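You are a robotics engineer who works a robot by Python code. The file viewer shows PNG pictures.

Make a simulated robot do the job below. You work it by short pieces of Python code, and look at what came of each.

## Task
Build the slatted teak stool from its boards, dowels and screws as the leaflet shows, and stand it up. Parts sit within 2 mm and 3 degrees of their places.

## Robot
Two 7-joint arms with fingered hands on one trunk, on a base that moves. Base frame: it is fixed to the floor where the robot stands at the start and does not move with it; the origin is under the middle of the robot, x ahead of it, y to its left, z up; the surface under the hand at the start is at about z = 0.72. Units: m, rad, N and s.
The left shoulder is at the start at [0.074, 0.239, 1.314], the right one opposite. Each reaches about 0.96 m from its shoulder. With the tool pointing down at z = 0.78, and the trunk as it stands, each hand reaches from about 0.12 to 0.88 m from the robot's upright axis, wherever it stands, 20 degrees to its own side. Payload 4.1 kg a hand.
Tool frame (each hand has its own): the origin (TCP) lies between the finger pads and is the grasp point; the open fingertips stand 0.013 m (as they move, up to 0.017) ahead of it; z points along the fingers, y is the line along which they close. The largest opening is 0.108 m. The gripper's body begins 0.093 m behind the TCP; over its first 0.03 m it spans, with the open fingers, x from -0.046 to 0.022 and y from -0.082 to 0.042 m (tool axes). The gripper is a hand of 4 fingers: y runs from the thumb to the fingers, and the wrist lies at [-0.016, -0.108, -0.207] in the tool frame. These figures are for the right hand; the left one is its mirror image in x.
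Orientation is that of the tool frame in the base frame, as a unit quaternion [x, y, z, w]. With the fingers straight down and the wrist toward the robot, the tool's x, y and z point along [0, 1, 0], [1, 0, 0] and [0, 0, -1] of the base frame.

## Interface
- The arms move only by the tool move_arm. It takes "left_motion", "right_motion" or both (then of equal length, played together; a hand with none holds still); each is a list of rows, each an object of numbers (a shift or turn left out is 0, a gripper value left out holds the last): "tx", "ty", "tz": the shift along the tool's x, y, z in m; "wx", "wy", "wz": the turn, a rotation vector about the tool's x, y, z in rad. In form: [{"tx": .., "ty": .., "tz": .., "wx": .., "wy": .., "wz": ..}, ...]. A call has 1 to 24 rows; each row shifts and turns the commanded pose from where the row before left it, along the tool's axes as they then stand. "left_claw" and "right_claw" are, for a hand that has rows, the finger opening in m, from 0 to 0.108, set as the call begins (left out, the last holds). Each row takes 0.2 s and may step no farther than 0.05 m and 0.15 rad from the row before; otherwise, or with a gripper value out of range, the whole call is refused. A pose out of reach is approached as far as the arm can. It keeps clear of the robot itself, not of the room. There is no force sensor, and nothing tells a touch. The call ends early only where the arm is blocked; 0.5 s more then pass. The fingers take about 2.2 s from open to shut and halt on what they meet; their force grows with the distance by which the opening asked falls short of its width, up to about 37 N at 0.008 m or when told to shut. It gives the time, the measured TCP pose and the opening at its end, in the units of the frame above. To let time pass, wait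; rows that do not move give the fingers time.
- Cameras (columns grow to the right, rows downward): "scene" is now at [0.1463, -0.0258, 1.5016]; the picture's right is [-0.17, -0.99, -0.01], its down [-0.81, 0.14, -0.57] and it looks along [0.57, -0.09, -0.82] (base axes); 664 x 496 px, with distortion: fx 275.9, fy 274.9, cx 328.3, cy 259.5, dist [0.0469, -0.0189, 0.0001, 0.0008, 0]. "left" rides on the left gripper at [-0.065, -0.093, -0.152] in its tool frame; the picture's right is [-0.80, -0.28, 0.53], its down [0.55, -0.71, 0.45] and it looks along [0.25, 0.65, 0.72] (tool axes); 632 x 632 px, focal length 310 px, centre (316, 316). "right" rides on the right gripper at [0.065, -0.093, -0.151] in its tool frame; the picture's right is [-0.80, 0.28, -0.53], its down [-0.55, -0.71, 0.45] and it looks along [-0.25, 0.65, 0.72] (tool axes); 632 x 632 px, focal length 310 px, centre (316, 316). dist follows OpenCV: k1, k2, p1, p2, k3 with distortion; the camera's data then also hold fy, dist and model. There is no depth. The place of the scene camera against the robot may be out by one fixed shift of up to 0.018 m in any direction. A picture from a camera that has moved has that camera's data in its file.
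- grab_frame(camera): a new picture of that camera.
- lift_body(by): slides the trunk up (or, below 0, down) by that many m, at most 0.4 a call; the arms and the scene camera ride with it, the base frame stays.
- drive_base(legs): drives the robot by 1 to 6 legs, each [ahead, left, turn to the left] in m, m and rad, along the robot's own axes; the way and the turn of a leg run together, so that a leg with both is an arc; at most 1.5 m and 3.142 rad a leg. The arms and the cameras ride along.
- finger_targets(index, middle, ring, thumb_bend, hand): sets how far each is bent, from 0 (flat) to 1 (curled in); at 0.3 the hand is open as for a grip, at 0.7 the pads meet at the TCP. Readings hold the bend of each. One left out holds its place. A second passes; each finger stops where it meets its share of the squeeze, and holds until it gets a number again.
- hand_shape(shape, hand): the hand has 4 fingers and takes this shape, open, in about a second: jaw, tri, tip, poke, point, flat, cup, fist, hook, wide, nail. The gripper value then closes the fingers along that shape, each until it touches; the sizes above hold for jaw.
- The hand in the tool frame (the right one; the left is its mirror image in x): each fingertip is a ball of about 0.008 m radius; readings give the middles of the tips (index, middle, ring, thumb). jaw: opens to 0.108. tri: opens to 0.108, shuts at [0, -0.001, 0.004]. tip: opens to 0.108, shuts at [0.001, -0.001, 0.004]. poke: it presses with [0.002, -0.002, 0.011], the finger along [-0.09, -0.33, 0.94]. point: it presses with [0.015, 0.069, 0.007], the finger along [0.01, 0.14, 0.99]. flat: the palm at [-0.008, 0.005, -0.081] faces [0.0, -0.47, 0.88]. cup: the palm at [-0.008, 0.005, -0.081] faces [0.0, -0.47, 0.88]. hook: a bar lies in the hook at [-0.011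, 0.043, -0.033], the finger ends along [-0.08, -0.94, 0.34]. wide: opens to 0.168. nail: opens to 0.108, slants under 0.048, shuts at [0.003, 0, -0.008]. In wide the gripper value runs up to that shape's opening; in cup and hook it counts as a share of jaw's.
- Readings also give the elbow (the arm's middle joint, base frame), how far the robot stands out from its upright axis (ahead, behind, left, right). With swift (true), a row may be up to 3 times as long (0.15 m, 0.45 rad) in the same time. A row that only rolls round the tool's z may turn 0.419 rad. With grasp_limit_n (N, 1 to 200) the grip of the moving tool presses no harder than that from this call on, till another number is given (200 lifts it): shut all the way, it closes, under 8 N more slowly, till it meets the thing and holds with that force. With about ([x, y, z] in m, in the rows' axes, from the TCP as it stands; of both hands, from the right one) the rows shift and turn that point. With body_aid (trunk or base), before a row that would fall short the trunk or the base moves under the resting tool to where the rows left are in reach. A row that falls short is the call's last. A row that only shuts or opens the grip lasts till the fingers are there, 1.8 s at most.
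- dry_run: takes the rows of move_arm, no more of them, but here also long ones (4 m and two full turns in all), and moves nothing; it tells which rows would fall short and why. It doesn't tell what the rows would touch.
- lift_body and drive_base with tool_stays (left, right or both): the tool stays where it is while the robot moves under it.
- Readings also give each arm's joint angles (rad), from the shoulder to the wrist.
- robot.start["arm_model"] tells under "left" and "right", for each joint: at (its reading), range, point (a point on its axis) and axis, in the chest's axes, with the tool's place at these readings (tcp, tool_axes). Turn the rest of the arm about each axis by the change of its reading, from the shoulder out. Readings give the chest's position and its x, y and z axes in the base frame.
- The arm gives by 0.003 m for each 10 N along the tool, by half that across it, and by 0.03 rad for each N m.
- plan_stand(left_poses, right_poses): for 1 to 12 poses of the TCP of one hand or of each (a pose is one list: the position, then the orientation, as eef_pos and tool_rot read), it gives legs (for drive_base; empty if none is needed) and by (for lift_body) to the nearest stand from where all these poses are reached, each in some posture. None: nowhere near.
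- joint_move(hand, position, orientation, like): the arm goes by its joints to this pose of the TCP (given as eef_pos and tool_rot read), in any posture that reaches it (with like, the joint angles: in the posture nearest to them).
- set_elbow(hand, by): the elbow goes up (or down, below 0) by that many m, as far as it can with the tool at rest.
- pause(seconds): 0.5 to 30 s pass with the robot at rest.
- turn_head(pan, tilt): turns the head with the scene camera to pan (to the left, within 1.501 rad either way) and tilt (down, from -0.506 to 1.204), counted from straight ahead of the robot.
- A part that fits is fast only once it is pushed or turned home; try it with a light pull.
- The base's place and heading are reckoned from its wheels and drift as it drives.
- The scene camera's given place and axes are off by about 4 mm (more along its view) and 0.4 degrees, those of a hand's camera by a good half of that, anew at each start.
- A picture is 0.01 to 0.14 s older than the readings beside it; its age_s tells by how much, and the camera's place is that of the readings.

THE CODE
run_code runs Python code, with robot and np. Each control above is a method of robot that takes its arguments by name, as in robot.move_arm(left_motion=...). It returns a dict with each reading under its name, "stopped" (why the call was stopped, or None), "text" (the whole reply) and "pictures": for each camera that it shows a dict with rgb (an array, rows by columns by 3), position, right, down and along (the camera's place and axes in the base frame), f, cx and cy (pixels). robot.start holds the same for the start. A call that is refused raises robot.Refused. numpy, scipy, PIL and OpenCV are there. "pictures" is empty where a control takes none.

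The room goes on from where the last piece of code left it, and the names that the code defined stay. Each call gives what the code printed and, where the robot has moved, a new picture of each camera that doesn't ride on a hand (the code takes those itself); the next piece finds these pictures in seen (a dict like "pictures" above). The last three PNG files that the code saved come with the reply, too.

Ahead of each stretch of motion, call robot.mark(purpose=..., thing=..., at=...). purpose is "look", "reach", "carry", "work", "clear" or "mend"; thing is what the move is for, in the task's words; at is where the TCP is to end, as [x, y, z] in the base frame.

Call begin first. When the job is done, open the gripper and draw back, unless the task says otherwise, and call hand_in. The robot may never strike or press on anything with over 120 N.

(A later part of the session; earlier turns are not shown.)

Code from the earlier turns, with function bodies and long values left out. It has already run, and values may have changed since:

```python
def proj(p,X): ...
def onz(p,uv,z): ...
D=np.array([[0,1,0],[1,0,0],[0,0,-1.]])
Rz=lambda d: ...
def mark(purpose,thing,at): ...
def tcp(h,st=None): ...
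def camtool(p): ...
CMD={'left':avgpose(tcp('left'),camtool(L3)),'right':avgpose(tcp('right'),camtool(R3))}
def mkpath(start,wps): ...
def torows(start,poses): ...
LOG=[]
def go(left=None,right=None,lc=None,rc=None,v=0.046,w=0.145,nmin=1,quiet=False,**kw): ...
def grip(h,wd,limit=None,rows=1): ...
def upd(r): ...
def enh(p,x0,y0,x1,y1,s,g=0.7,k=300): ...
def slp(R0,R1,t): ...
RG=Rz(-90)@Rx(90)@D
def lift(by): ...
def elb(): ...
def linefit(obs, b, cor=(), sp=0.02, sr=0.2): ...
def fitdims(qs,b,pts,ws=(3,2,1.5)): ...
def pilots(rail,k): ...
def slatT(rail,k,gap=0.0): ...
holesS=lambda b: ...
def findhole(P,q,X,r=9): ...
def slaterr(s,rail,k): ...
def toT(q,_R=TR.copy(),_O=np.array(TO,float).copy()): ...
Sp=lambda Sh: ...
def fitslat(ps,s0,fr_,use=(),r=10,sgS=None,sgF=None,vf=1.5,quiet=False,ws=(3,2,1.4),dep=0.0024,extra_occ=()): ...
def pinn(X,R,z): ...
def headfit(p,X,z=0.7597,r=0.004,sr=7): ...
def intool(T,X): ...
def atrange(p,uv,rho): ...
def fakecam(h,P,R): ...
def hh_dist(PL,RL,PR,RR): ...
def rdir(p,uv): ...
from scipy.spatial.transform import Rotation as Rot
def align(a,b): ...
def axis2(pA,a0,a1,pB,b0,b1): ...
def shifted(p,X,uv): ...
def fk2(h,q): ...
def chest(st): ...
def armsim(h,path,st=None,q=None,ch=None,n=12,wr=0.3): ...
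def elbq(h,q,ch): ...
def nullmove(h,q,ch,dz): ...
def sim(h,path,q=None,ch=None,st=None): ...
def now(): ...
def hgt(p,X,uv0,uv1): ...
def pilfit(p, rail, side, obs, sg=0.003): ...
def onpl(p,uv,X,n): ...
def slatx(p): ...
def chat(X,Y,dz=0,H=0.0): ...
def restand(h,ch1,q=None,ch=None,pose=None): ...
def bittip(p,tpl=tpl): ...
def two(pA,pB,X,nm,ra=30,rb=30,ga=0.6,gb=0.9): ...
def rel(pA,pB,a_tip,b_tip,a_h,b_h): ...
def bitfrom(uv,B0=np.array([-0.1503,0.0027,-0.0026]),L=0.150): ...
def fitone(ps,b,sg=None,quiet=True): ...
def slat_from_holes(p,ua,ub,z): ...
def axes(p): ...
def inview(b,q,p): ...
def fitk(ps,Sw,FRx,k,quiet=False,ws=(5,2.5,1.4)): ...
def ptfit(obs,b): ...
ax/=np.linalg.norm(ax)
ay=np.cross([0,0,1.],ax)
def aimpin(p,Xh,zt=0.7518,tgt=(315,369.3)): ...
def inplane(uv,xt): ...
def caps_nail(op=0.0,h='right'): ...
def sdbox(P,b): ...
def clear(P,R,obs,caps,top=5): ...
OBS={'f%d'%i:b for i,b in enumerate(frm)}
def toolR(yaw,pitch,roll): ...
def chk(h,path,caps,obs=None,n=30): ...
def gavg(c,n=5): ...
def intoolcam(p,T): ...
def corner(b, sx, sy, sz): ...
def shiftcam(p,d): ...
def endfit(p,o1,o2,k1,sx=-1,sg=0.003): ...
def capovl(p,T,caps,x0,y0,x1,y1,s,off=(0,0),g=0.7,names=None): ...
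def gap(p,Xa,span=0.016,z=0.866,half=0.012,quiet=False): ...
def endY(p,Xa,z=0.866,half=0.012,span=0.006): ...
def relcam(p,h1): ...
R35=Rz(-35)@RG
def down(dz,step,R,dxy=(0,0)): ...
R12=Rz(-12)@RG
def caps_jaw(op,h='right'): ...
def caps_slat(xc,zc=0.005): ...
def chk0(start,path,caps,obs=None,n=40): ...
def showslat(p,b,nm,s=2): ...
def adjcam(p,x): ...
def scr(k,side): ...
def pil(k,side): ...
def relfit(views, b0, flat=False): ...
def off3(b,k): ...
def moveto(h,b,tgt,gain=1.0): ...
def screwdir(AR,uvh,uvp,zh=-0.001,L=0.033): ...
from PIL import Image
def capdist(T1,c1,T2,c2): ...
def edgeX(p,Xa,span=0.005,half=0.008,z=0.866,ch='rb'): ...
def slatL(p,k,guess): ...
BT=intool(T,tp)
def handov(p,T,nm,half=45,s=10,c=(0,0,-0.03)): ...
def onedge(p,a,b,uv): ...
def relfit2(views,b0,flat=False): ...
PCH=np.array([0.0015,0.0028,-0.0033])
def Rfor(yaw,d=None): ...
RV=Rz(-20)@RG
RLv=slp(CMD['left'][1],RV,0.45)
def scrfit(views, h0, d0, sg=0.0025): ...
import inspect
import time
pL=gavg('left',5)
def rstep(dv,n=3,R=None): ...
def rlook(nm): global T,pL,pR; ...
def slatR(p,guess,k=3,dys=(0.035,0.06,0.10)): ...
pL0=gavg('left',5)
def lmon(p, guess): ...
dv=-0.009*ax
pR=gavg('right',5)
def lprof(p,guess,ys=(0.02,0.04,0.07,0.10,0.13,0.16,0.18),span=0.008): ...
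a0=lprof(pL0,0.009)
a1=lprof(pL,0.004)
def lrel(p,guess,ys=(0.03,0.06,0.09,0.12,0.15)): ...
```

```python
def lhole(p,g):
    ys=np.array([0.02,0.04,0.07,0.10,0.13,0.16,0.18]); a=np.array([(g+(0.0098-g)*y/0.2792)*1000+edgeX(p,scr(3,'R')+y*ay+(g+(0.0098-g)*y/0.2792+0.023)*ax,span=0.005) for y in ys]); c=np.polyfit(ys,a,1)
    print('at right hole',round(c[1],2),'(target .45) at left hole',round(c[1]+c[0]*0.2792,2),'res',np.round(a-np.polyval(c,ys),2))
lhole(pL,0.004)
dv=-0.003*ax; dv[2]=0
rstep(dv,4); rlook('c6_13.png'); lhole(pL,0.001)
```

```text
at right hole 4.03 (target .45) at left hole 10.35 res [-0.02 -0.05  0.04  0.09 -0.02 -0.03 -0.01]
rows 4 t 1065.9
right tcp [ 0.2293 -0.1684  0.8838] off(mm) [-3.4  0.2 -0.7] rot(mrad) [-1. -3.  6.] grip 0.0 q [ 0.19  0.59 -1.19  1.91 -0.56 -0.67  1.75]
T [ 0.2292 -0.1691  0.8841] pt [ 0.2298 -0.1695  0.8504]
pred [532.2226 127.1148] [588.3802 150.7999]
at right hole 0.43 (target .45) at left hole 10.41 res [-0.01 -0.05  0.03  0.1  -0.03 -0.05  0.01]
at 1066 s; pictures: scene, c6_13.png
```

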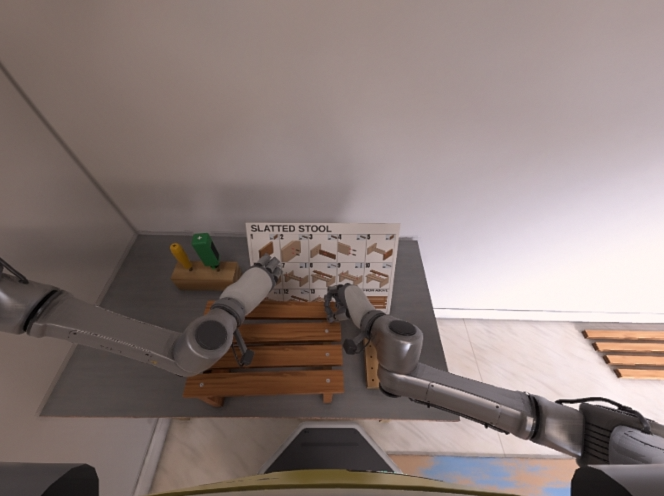

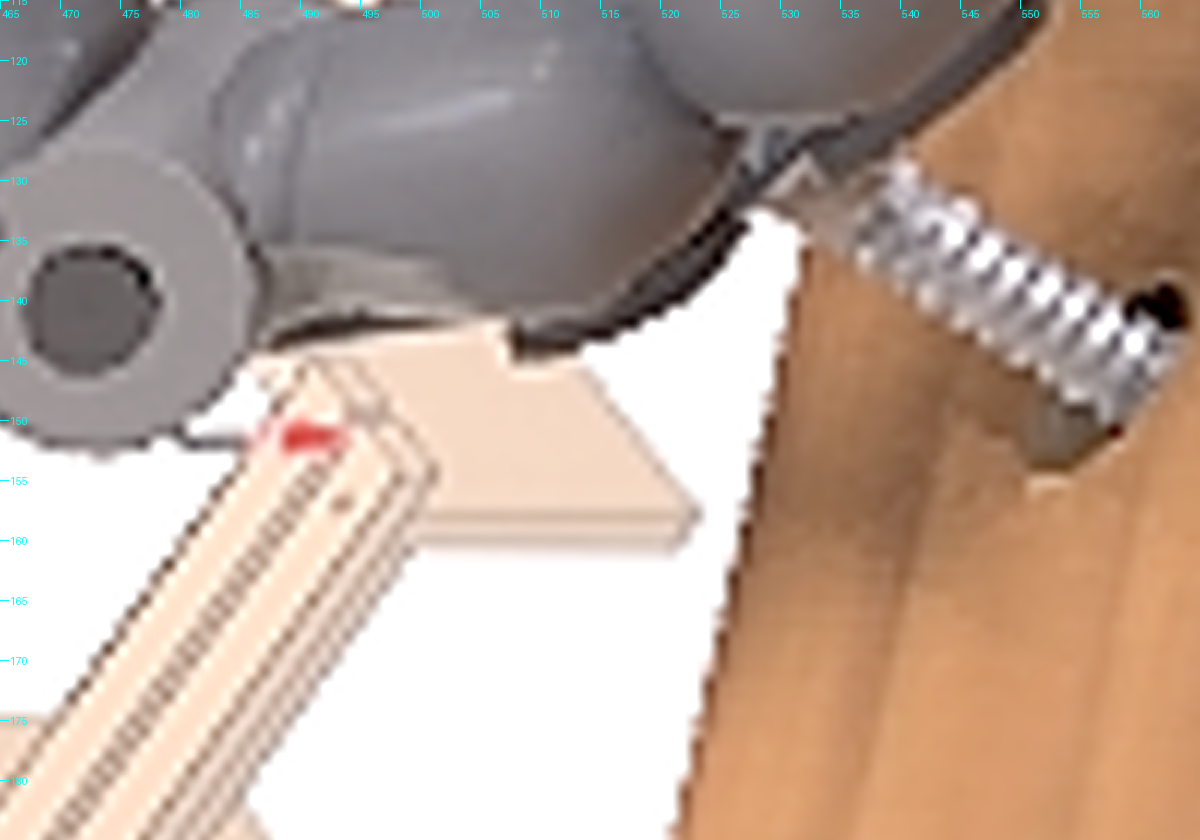

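```python
P,R=CMD['right']
pts=[(P+0.0014*ax+[0,0,0],R),(P+0.002*ax+[0,0,-0.001],R),(P+0.0022*ax+[0,0,-0.002],R),(P+0.0022*ax+[0,0,-0.003],R),(P+0.0022*ax+[0,0,-0.0042],R)]
mark('work','screw',pts[-1][0])
r=upd(robot.move_arm(right_motion=torows(CMD['right'],pts))); CMD['right']=pts[-1]; print(r.get('stopped'),np.round((tcp('right')[0]-CMD['right'][0])*1000,1))
rlook('c6_14.png'); lhole(pL,0.001); enh(pL,505,105,585,175,14,0.7).save('c6_15.png')
```

```text
None [-0.5 -1.1  0.8]
T [ 0.2335 -0.1692  0.8815] pt [ 0.2342 -0.1696  0.8477]
pred [529.9094 134.4453] [584.5504 157.3817]
at right hole -0.24 (target .45) at left hole 10.44 res [-0.05 -0.03  0.07  0.06  0.01 -0.04 -0.02]
at 1067 s; pictures: scene, c6_14.png, c6_15.png
```

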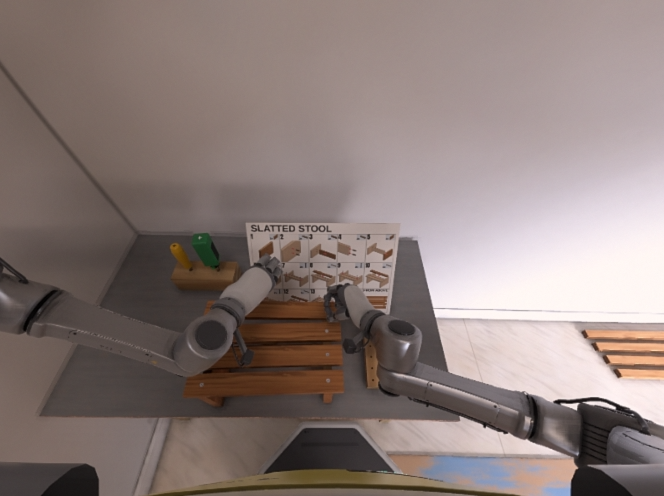

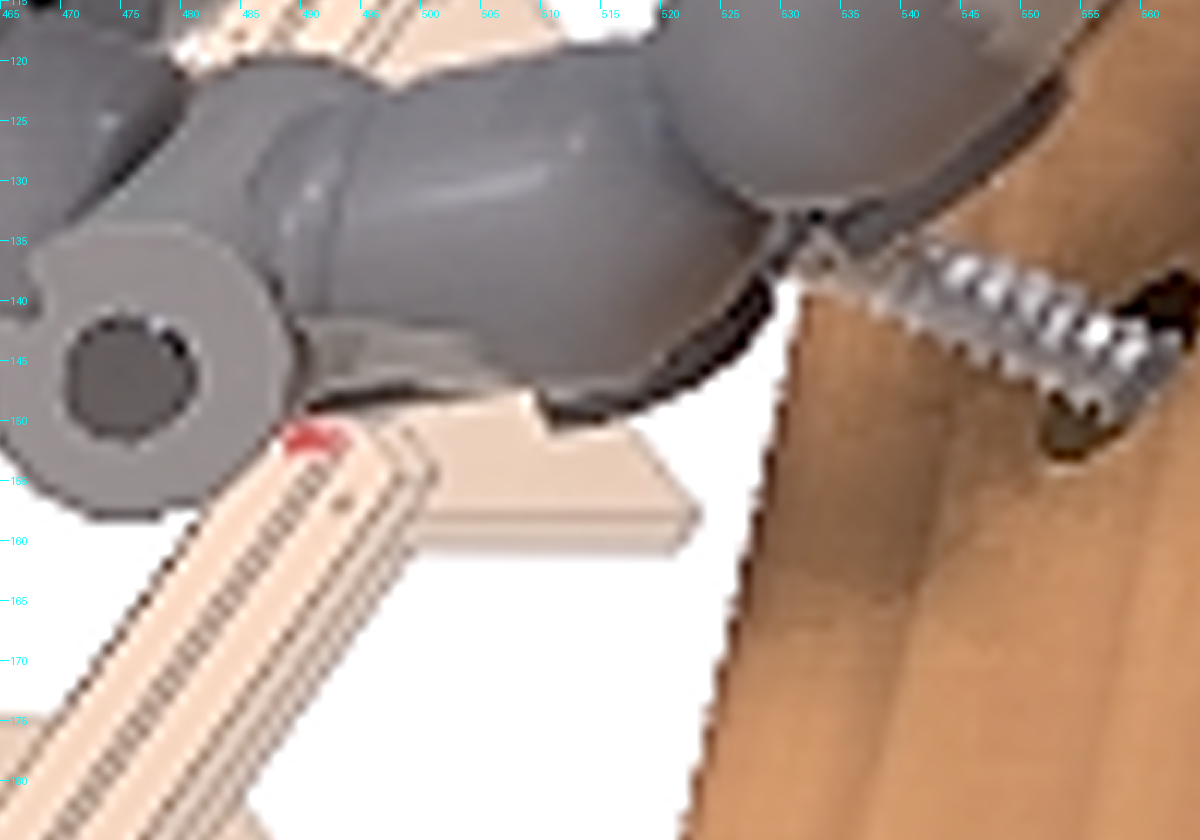

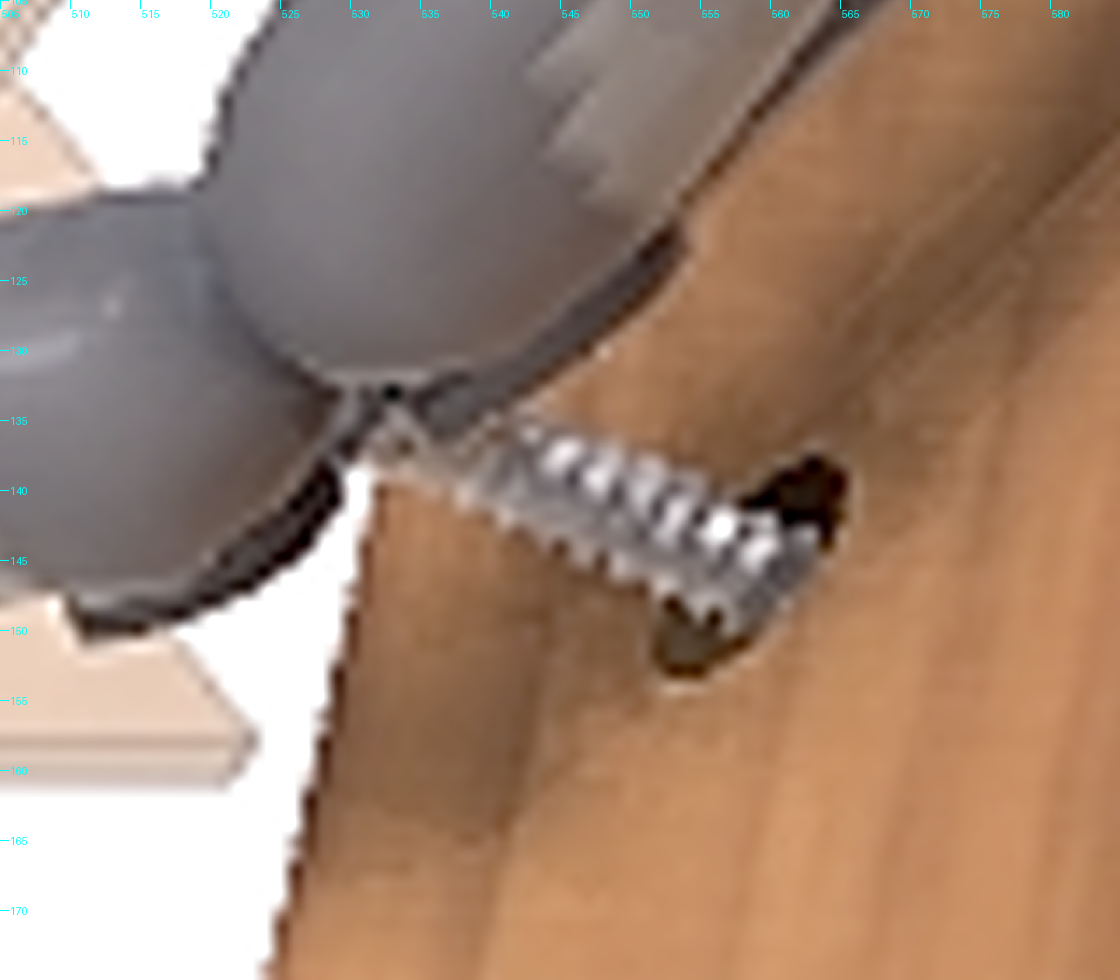

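```python
Hc=onz(pL,np.array([558.5,145.6]),0.866); print(Hc,hgt(pL,Hc,np.array([558.5,145.6]),np.array([530.7,134.5])))
hh=hgt(pL,Hc,np.array([558.5,145.6]),np.array([530.7,134.5]))
print(OBS.keys()); print(PCH, RV, RG)
```

```text
[ 0.2336 -0.1712  0.866 ] [0.0001 0.0001 0.0176]
dict_keys(['f0', 'f1', 'f2', 's1', 's2', 'leaf', 'rack', 'B', 'C', 'table', 'drv', 'yel', 'blk', 'wall', 's3', 's4'])
[ 0.0015  0.0028 -0.0033] [[ 0.     -0.342   0.9397]
 [-0.     -0.9397 -0.342 ]
 [ 1.      0.     -0.    ]] [[ 0.  0.  1.]
 [ 0. -1.  0.]
 [ 1.  0. -0.]]
at 1067 s; pictures: none, as the robot has not moved
```

```python
rstep([-0.0004,0.0002,-0.0013],2)
mark('clear','screw',CMD['right'][0]+[0,0,0.03])
grip('right',0.018)
P,R=CMD['right']
go(right=[(P+[0,0,0.012],R),(P+[0,-0.004,0.035],R)],v=0.015)
time.sleep(0.4); pL=gavg('left',5); pR=gavg('right',4)
enh(pL,505,105,585,175,14,0.7).save('c6_16.png'); lhole(pL,0.0)
Image.fromarray(pR['rgb']).resize((1264,1264),Image.LANCZOS).save('c6_17.png')
```

```text
rows 2 t 1068.7
right tcp [ 0.2313 -0.1694  0.8798] off(mm) [-3.2 -1.1  0.8] rot(mrad) [-1. -3.  6.] grip 0.0 q [ 0.18  0.58 -1.18  1.89 -0.56 -0.65  1.75]
right grip 0.0194 bend [0.71, 0.93, 0.95, 0.3] tips [[0.0019, 0.0174, -0.0078], [-0.0099, -0.0037, -0.0518], [-0.0271, -0.0074, -0.0601], [0.0005, -0.017, -0.0088]]
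rows 3 t 1071.0
right tcp [ 0.2308 -0.175   0.9141] off(mm) [-3.7 -2.6  0.1] rot(mrad) [-1. -3.  6.] grip 0.0193 q [ 0.23  0.63 -1.2   2.   -0.49 -0.74  1.72]
at right hole -0.28 (target .45) at left hole 10.55 res [-0.05 -0.02  0.07  0.06 -0.   -0.06  0.01]
at 1071 s; pictures: scene, c6_16.png, c6_17.png
```

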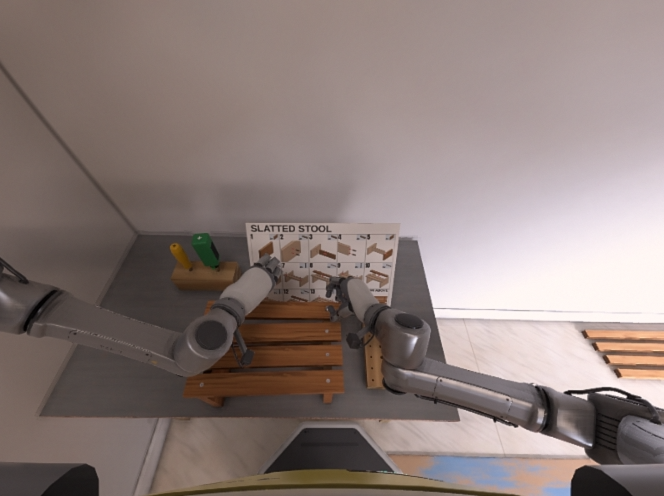

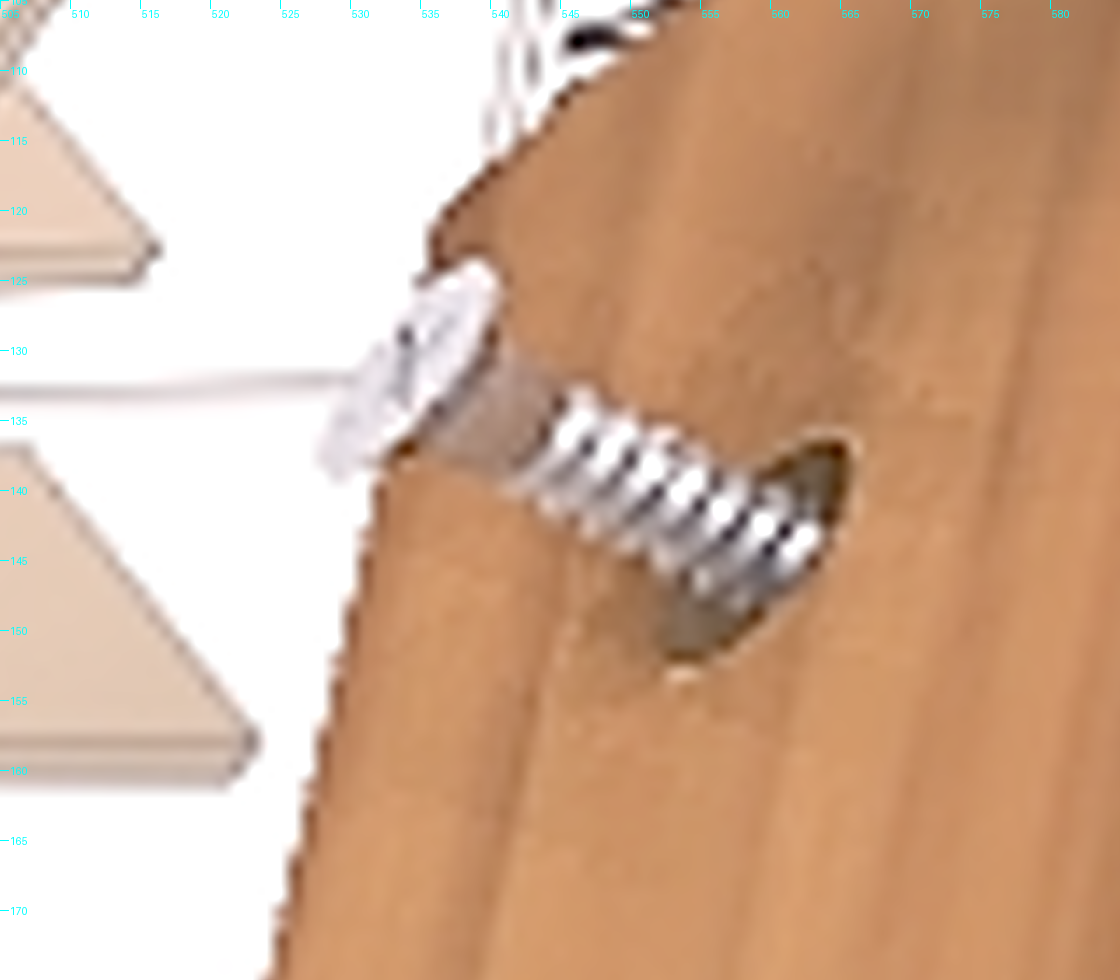

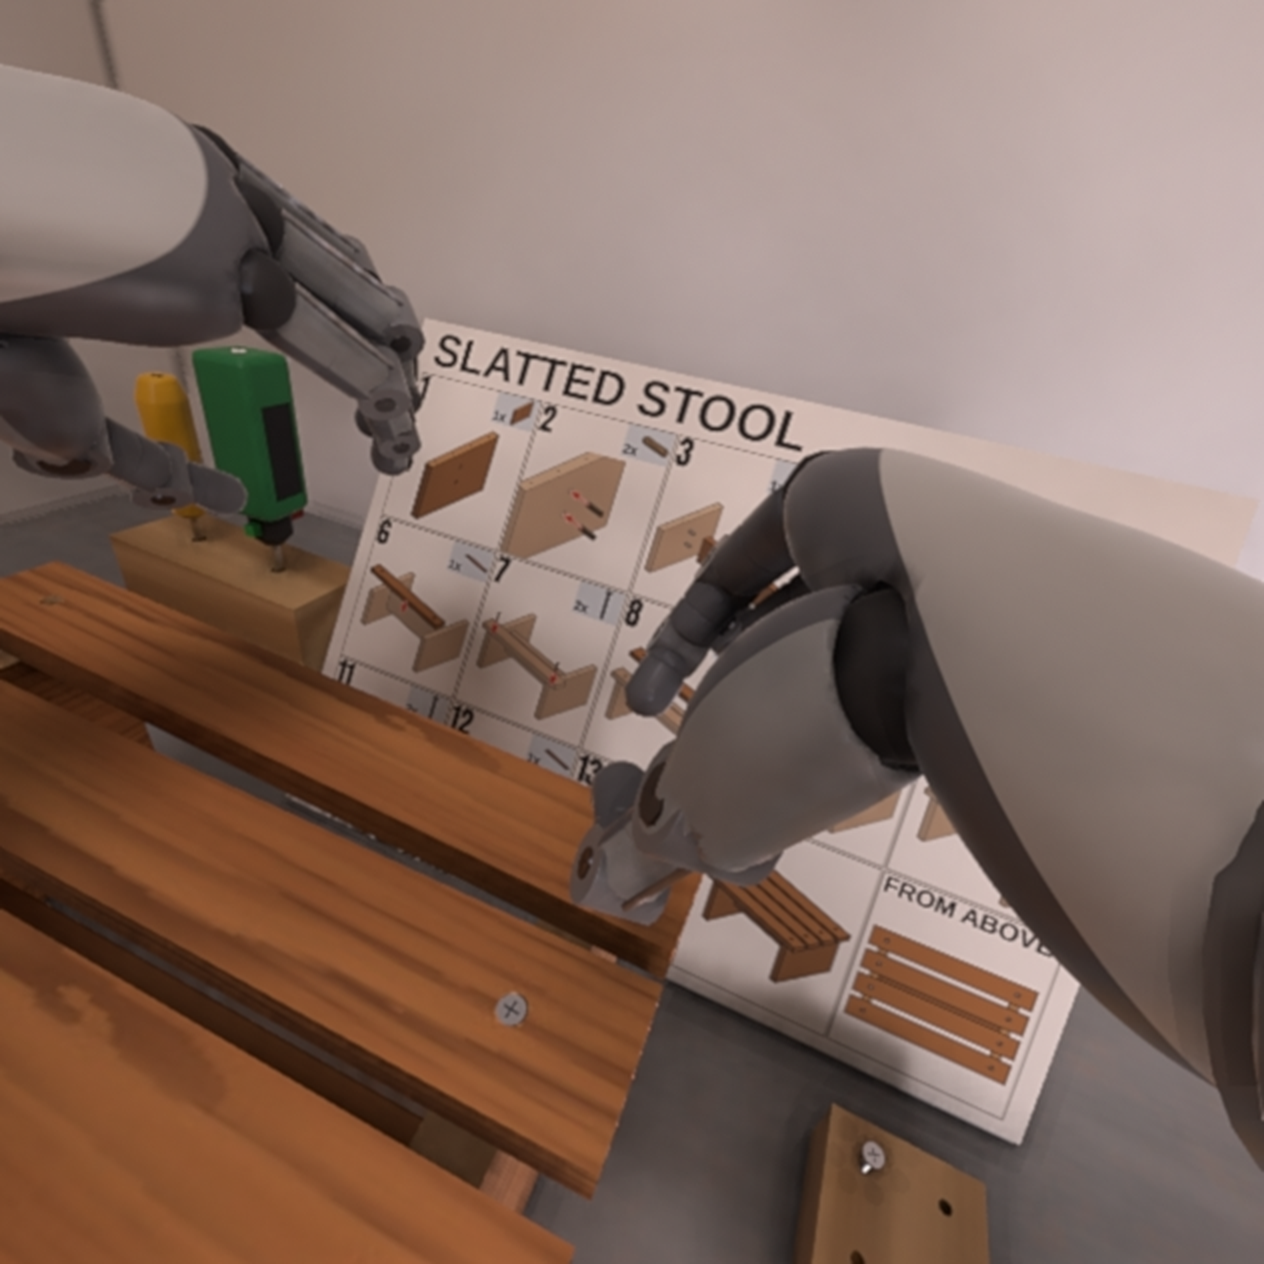

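```python
Hc=onz(pL,np.array([558.6,144.4]),0.866); print(Hc,hgt(pL,Hc,np.array([558.6,144.4]),np.array([534.0,131.3])))
B,uv,s=headfit(pR,onz(pR,np.array([436.3,577.5]),0.7597),sr=4); print('B',B,uv,s)
print({k:(np.round(v[0],3),np.round(v[2],3)) if len(v)>2 else v for k,v in OBS.items()})
print(LOG[-30:][0][0]); 
for h,c,t in LOG[-32:]: print(h,np.round(c[0],4),np.round(Rot.from_matrix(c[1]@D.T).as_euler('zyx',degrees=True),1))
```

```text
[ 0.2338 -0.1723  0.866 ] [-0.0008 -0.0008  0.0167]
B [ 0.2391 -0.2994  0.7597] [436.55 576.75] 0.1633466
{'f0': (array([ 0.143, -0.029,  0.796]), array([0.26 , 0.07 , 0.019])), 'f1': (array([0.138, 0.11 , 0.786]), array([0.22 , 0.13 , 0.019])), 'f2': (array([ 0.147, -0.169,  0.786]), array([0.22 , 0.13 , 0.019])), 's1': (array([ 0.055, -0.031,  0.858]), array([0.35 , 0.046, 0.016])), 's2': (array([ 0.113, -0.029,  0.858]), array([0.35 , 0.046, 0.016])), 'leaf': (array([ 0.376, -0.159,  0.849]), array([0.327, 0.418, 0.02 ])), 'rack': (array([ 0.164, -0.306,  0.735]), array([0.185, 0.061, 0.03 ])), 'B': (array([ 0.238, -0.289,  0.755]), array([0.007, 0.007, 0.01 ])), 'C': (array([ 0.208, -0.32 ,  0.755]), array([0.007, 0.007, 0.01 ])), 'table': (array([0.302, 0.01 , 0.7  ]), array([0.605, 1.05 , 0.04 ])), 'drv': (array([0.403, 0.179, 0.87 ]), array([0.04, 0.04, 0.17])), 'yel': (array([0.405, 0.263, 0.85 ]), array([0.035, 0.035, 0.13 ])), 'blk': (array([0.403, 0.22 , 0.754]), array([0.06 , 0.19 , 0.068])), 'wall': (array([0.665, 0.   , 1.   ]), array([0.1, 3. , 2. ])), 's3': (array([ 0.171, -0.027,  0.858]), array([0.35 , 0.046, 0.016])), 's4': (array([ 0.238, -0.024,  0.858]), array([0.35 , 0.046, 0.016]))}
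right
right [ 0.3534 -0.436   1.    ] [ 0.  0. 20.]
right [ 0.541 -0.425  0.764] [ 0.9  2.3 20. ]
right [ 0.538  -0.4216  0.7292] [ 0.9 -1.7 20. ]
right [ 0.537  -0.4216  0.7224] [ 1.  -0.7 15. ]
right [ 0.521  -0.6066  0.7244] [-2.  -1.2  6. ]
right [ 0.51  -0.55   0.785] [-1.  0. -0.]
right [ 0.523  -0.467   0.7695] [-1.  0. -0.]
right [ 0.5228 -0.4655  0.7335] [-1.2  0.  -0. ]
right [ 0.5228 -0.4775  0.7735] [-1.2  0.  -0. ]
right [ 0.5   -0.595  0.83 ] [-1.2  0.  -0. ]
left [ 0.177  -0.0239  1.108 ] [180. -35. -90.]
right [ 0.2312 -0.1013  1.072 ] [ 0. 35. 90.]
left [ 0.2233 -0.0994  1.1072] [180. -35. -90.]
right [ 0.2742 -0.1628  1.072 ] [ 0. 35. 90.]
left [ 0.2366 -0.007   0.8895] [ 1.9  0.  -0. ]
right [ 0.245 -0.325  0.925] [45.  0. -0.]
left [ 0.2424 -0.0095  0.864 ] [ 1.2  0.2 -1.6]
left [ 0.2423 -0.0115  0.8577] [ 1.1  0.6 -1.8]
left [ 0.2423 -0.0125  0.8944] [ 1.1  0.6 -1.8]
right [ 0.2076 -0.3242  0.7644] [55.  0. -0.]
left [ 0.28 -0.01  0.95] [-33.7 -42.6  13.7]
right [ 0.242  -0.1642  0.922 ] [47.1 10.  32.3]
right [ 0.2436 -0.1653  0.907 ] [ 14.6 -10.2  28.3]
right [ 0.2459 -0.1672  0.9018] [ 14.7 -10.4  32.7]
right [ 0.2462 -0.1669  0.8968] [ 14.7 -10.4  32.7]
right [ 0.2451 -0.168   0.8972] [ 14.7 -10.4  32.7]
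right [ 0.2447 -0.1685  0.8937] [ 14.7 -10.4  32.7]
right [ 0.2447 -0.1682  0.8852] [ 14.7 -10.4  32.7]
right [ 0.2357 -0.1685  0.8845] [ 14.7 -10.4  32.7]
right [ 0.2327 -0.1686  0.8845] [ 14.7 -10.4  32.7]
right [ 0.2345 -0.1683  0.879 ] [ 14.7 -10.4  32.7]
right [ 0.2345 -0.1723  0.914 ] [ 14.7 -10.4  32.7]
at 1071 s; pictures: none, as the robot has not moved
```

```python
O=dict(OBS); O.pop('C'); O.pop('B'); 
o=O['s4']; print(o)
O['sR']=(np.array([0.2335,-0.167,0.874]),np.eye(3),np.array([0.008,0.008,0.017]))
B0=np.array([0.2385,-0.296,0.7597])
for yaw in (30,40,45,55,65):
    R=Rz(yaw)@D; P=B0-R@PCH
    O2={k:v for k,v in O.items() if k!='rack'}
    print(yaw,np.round(P,4),clear(P,R,O2,caps_nail(0.018),3))
st=now(); print(st['right_joint angles'],st['left_joint angles'],elb())
```

```text
(array([ 0.2382, -0.0244,  0.8585]), array([[-0.0385, -0.9993, -0.0024],
       [ 0.9993, -0.0385, -0.0035],
       [ 0.0034, -0.0025,  1.    ]]), [0.35, 0.046, 0.016])
30 [ 0.2368 -0.2987  0.7564] [(23.3, 'rng3', 'leaf'), (24.3, 'rng2', 'leaf'), (26.3, 'mid3', 'leaf')]
40 [ 0.2373 -0.2989  0.7564] [(22.3, 'rng3', 'leaf'), (23.3, 'rng2', 'leaf'), (27.1, 'mid3', 'leaf')]
45 [ 0.2376 -0.299   0.7564] [(22.3, 'rng3', 'leaf'), (23.3, 'rng2', 'leaf'), (27.7, 'mid3', 'leaf')]
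55 [ 0.2381 -0.2992  0.7564] [(22.9, 'rng3', 'leaf'), (23.9, 'rng2', 'leaf'), (29.6, 'mid3', 'leaf')]
65 [ 0.2387 -0.2992  0.7564] [(24.5, 'rng3', 'leaf'), (25.5, 'rng2', 'leaf'), (32.0, 'mid3', 'leaf')]
elbows [0.095 0.308 1.228] [-0.051 -0.634  1.053]
[0.229, 0.628, -1.203, 2.005, -0.49, -0.744, 1.721] [0.859, 0.97, -1.967, 2.091, -0.801, -1.288, 1.485] None
at 1071 s; pictures: none, as the robot has not moved
```

```python
st=now()
print('left view options')
for nm,P,R in [('same',(0.27,0.27,0.95),RLv),('yaw-20',(0.29,0.21,0.95),Rz(-20)@RLv),('yaw+15',(0.25,0.30,0.95),Rz(15)@RLv),('RV',(0.31,0.217,0.965),RV)]:
    P=np.array(P); f=mkpath(CMD['left'],[(P,R)]); path=f(np.linspace(0,1,5))[1:]
    print(nm); sim('left',path[-1:],st=st)
    c=fakecam('left',P,R) if True else None
    print('  cam',np.round(c['position'],3),'hole px',proj(c,np.array([0.233,0.115,0.866])),proj(c,np.array([0.233,0.115,0.915])))
print('driver')
sim('left',[(np.array(p),RG) for p in [(0.31,0.185,0.91),(0.403,0.177,0.8785),(0.403,0.177,0.96),(0.28,0.12,1.07)]],st=st)
sL=scr(3,'L'); sR=scr(3,'R'); print(sL,sR,BT)
sim('left',[(sL+[0,0,0.03]-R12@BT,R12),(sL-R12@BT,R12)],st=st)
sim('left',[(sR+[0,0,0.03]-R35@BT,R35),(sR-R35@BT,R35)],st=st)
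print('right at left hole')
sim('right',[(np.array([0.235,0.115,0.92]),Rfor(50)),(np.array([0.235,0.115,0.905]),Rfor(12)),(np.array([0.225,0.115,0.88]),Rfor(12))],st=st)
```

```text
left view options
same
  [0.27 0.27 0.95] [ 0.89  1.52 -2.03  1.8  -1.41 -0.86  2.27] elb [-0.016  0.439  1.359] wr [0.07 0.32 1.06] mg 0.54 j3
  cam [0.084 0.259 0.984] hole px [547.4159 165.6264] [471.234  134.4189]
yaw-20
  [0.29 0.21 0.95] [ 1.06  1.44 -2.08  1.69 -1.82 -0.75  2.57] elb [0.025 0.422 1.367] wr [0.12 0.32 1.06] mg 0.43 j7
  cam [0.112 0.263 0.984] hole px [509.7985 248.1021] [436.5458 220.8529]
yaw+15
  [0.25 0.3  0.95] [ 0.79  1.53 -2.01  1.91 -1.11 -1.04  2.07] elb [-0.03   0.443  1.349] wr [0.04 0.3  1.06] mg 0.56 j3
  cam [0.073 0.242 0.984] hole px [603.0277  99.7517] [516.2939  61.1539]
RV
  [0.31  0.217 0.965] [ 1.03  1.21 -2.21  1.28 -2.11 -1.37  1.91] elb [0.079 0.384 1.308] wr [0.15 0.39 0.98] mg 0.36 j3
  cam [0.199 0.356 0.901] hole px [356.4366 142.9464] [300.4739 189.317 ]
driver
  [0.31  0.185 0.91 ] [ 0.89  1.09 -2.2   1.38 -1.67 -1.32  1.54] elb [0.081 0.366 1.25 ] wr [0.1  0.29 0.93] mg 0.36 j3
  [0.403 0.177 0.878] [ 0.9   0.91 -2.16  1.05 -1.64 -1.26  1.75] elb [0.116 0.317 1.216] wr [0.2  0.29 0.89] mg 0.40 j3
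  [0.403 0.177 0.96 ] [ 1.06  1.09 -2.19  1.34 -1.64 -1.18  1.67] elb [0.113 0.352 1.291] wr [0.2  0.29 0.98] mg 0.38 j3
  [0.28 0.12 1.07] [ 1.14  1.37 -2.23  1.99 -1.59 -1.12  1.25] elb [0.051 0.408 1.365] wr [0.07 0.23 1.09] mg 0.33 j3
[0.2233 0.1147 0.867 ] [ 0.234  -0.1643  0.866 ] [-0.1483 -0.0028 -0.0142]
  [0.237 0.109 1.045] [ 1.12  1.37 -2.26  1.92 -1.86 -1.12  1.4 ] elb [0.049 0.409 1.359] wr [0.06 0.26 1.06] mg 0.30 j3
  [0.237 0.109 1.015] [ 1.06  1.3  -2.25  1.85 -1.86 -1.17  1.39] elb [0.06  0.4   1.333] wr [0.06 0.26 1.03] mg 0.32 j3
  [ 0.244 -0.175  1.044] [ 1.29  0.78 -2.2   1.88 -1.63 -0.94  1.24] elb [0.2   0.241 1.312] wr [0.14 0.03 1.06] mg 0.37 j3
  [ 0.244 -0.175  1.014] [ 1.24  0.74 -2.2   1.8  -1.66 -0.96  1.26] elb [0.199 0.233 1.289] wr [0.14 0.03 1.03] mg 0.36 j3
right at left hole
  [0.235 0.115 0.92 ] [ 0.86  0.17 -1.54  1.46  0.06 -0.35  1.51] elb [ 0.151 -0.397  1.132] wr [ 0.21 -0.08  1.05] mg 0.57 j2
  [0.235 0.115 0.905] [ 0.43 -0.07 -1.31  1.42 -0.53 -0.91  1.75] elb [ 0.014 -0.344  1.029] wr [ 0.1  -0.02  1.04] mg 0.33 j2
  [0.225 0.115 0.88 ] [ 0.4  -0.07 -1.33  1.36 -0.59 -0.86  1.81] elb [ 0.003 -0.343  1.024] wr [ 0.09 -0.02  1.01] mg 0.33 j2
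at 1071 s; pictures: none, as the robot has not moved
```

```python
Rp=Rz(45)@D; Pp=B0-Rp@PCH+[0,0,0.009]
R0=CMD['right'][1]
pr=[(np.array([0.235,-0.235,0.915]),slp(R0,Rp,0.5)),(np.array([0.237,-0.29,0.85]),Rp),(Pp,Rp)]
PLv2=np.array([0.27,0.27,0.95]); plv=[(np.array([0.272,0.13,0.96]),RLv),(PLv2,RLv)]
O2={k:v for k,v in O.items()}
chk('right',pr,caps_nail(0.018),O2); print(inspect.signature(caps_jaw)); chk('left',plv,caps_jaw(0.049,'left'),O2)
sim('right',pr,st=st)
```

```text
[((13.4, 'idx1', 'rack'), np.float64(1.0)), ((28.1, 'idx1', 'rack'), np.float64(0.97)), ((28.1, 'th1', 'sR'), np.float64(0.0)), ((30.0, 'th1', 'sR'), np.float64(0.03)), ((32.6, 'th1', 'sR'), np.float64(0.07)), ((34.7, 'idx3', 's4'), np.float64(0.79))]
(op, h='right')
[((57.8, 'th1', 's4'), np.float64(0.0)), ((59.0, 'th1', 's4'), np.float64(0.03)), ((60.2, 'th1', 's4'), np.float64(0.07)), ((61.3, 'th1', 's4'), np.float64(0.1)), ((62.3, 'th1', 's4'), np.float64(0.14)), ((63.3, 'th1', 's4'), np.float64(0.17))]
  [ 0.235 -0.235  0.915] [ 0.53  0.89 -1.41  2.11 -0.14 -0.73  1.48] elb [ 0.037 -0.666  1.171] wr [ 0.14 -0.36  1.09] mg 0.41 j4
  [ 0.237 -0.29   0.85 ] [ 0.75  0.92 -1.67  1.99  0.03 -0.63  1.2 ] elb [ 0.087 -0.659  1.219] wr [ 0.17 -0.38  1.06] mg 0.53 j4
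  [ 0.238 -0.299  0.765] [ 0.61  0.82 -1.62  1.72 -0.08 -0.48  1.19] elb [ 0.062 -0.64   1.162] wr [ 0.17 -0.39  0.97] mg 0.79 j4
at 1071 s; pictures: none, as the robot has not moved
```

```python
mark('reach','screw',Pp)
go(left=plv,right=pr,v=0.035)
time.sleep(0.4); pR=gavg('right',5); T=camtool(pR); elb()
Bf,uv,s=headfit(pR,B0,sr=14); print(Bf,uv,s,'in tool',intool(T,Bf),'target',PCH)
u=np.round(uv).astype(int); enh(pR,u[0]-45,u[1]-45,u[0]+45,u[1]+35,11,0.7).save('c6_18.png')
pL=gavg('left',5); Image.fromarray(pL['rgb']).save('c6_19.png')
```

```text
rows 10 t 1074.1
left tcp [0.2704 0.2713 0.9504] off(mm) [0.4 1.3 0.4] rot(mrad) [  2.   4. -10.] grip 0.0493 q [ 0.87  1.53 -2.02  1.78 -1.45 -0.87  2.31]
right tcp [ 0.2349 -0.2989  0.7659] off(mm) [-2.6  0.2  0.5] rot(mrad) [-2. -2.  5.] grip 0.0193 q [ 0.58  0.81 -1.59  1.74 -0.08 -0.52  1.15]
elbows [-0.029  0.407  1.37 ] [ 0.044 -0.677  1.136]
[ 0.2391 -0.2942  0.7597] [308.0995 373.7782] 0.14946125 in tool [0.0006 0.0059 0.0062] target [ 0.0015  0.0028 -0.0033]
at 1074 s; pictures: scene, c6_18.png, c6_19.png
```

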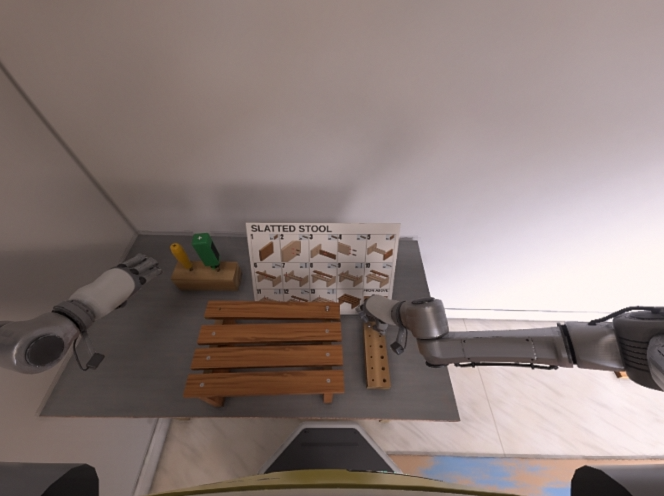

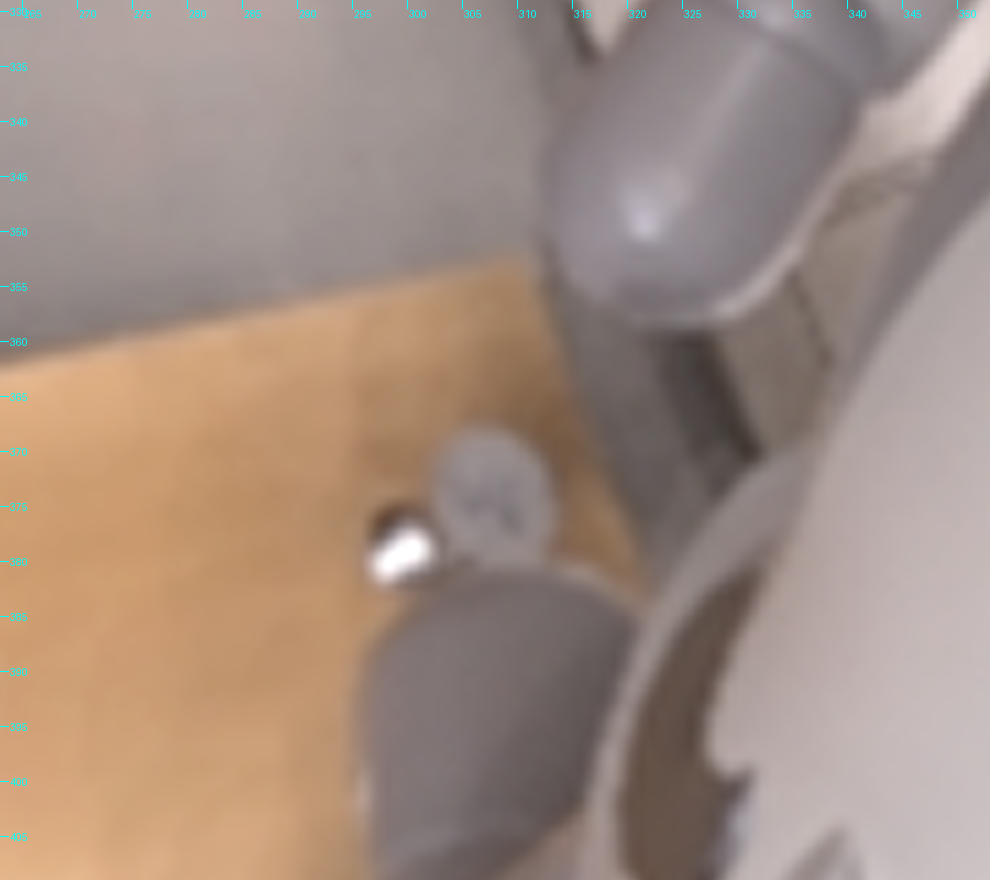

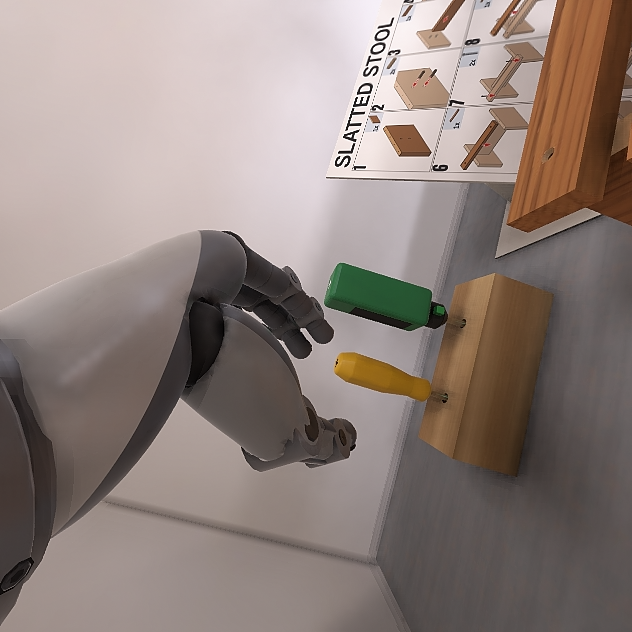

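```python
dv=T[1]@(intool(T,Bf)-PCH); print(dv)
mark('reach','screw',CMD['right'][0]+dv)
P,R=CMD['right']; go(right=[(P+[dv[0],dv[1],-0.004],R),(P+dv,R)],nmin=4)
time.sleep(0.4); pR=gavg('right',5); T=camtool(pR)
Bf2,uv,s=headfit(pR,Bf,sr=5); print(Bf2,uv,s,'in tool',intool(T,Bf2),'target',PCH)
u=np.round(uv).astype(int); enh(pR,u[0]-45,u[1]-45,u[0]+45,u[1]+35,11,0.7).save('c6_20.png')
```

```text
[ 0.0028  0.0016 -0.0095]
rows 4 t 1075.4
right tcp [ 0.2389 -0.2986  0.7566] off(mm) [-1.5 -1.1  0.7] rot(mrad) [-2. -2.  5.] grip 0.0193 q [ 0.56  0.79 -1.58  1.71 -0.08 -0.5   1.14]
[ 0.2389 -0.2954  0.7597] [313.2266 372.3738] 0.16568606 in tool [ 0.0018  0.0024 -0.0037] target [ 0.0015  0.0028 -0.0033]
at 1075 s; pictures: scene, c6_20.png
```

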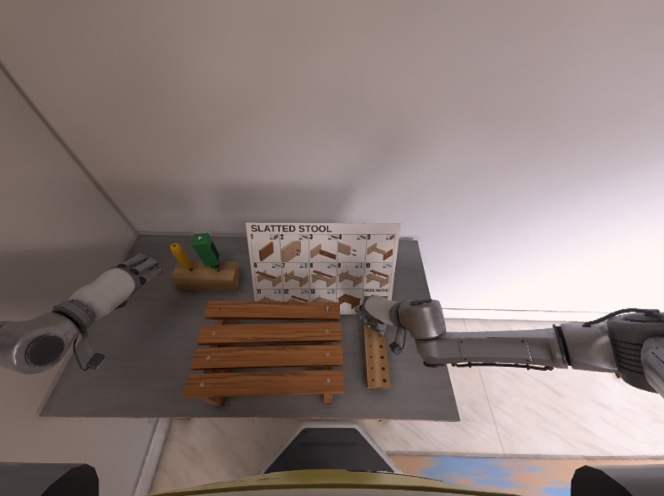

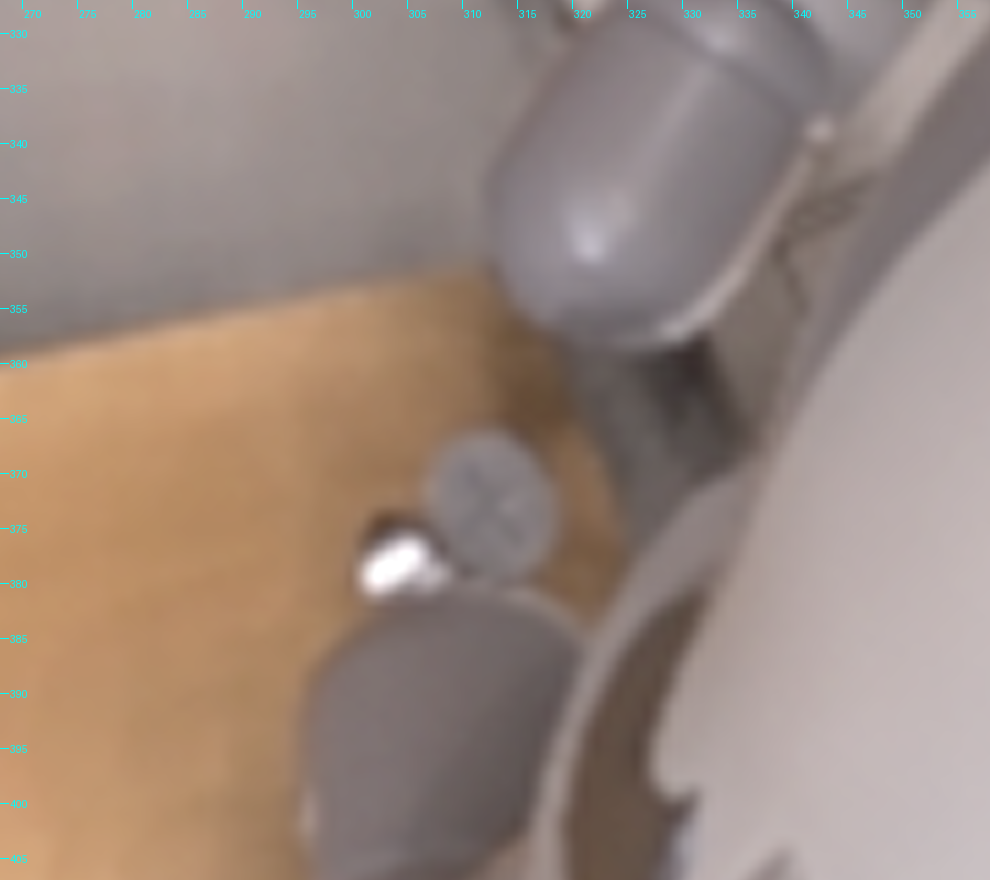

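```python
grip('right',0.0,limit=5); upd(robot.pause(seconds=0.5))
pR=gavg('right',3); enh(pR,268,327,358,407,8,0.7).save('c6_21.png')
P,R=CMD['right']; pts=[(P+[0,0,0.008*(i+1)],R) for i in range(5)]
mark('carry','screw',pts[-1][0])
r=upd(robot.move_arm(right_motion=torows(CMD['right'],pts))); CMD['right']=pts[-1]; print(r.get('stopped'),r['right_grip_width'],r['right_fingertips'])
time.sleep(0.4); pR=gavg('right',4); enh(pR,248,317,378,437,8,0.7).save('c6_22.png')
ps=gavg('scene',3); enh(ps,340,280,420,350,12,0.7).save('c6_23.png')
```

```text
right grip 0.0011 bend [0.74, 0.96, 0.98, 0.3] tips [[0.0033, 0.0067, -0.008], [-0.0089, -0.0039, -0.0561], [-0.0264, -0.0067, -0.0647], [0.0025, -0.0084, -0.009]]
None 0.0009 [[0.0029, 0.0067, -0.0071], [-0.009, -0.0031, -0.0581], [-0.0274, -0.007, -0.0662], [0.0021, -0.0077, -0.0101]]
at 1079 s; pictures: scene, c6_21.png, c6_22.png, c6_23.png
```

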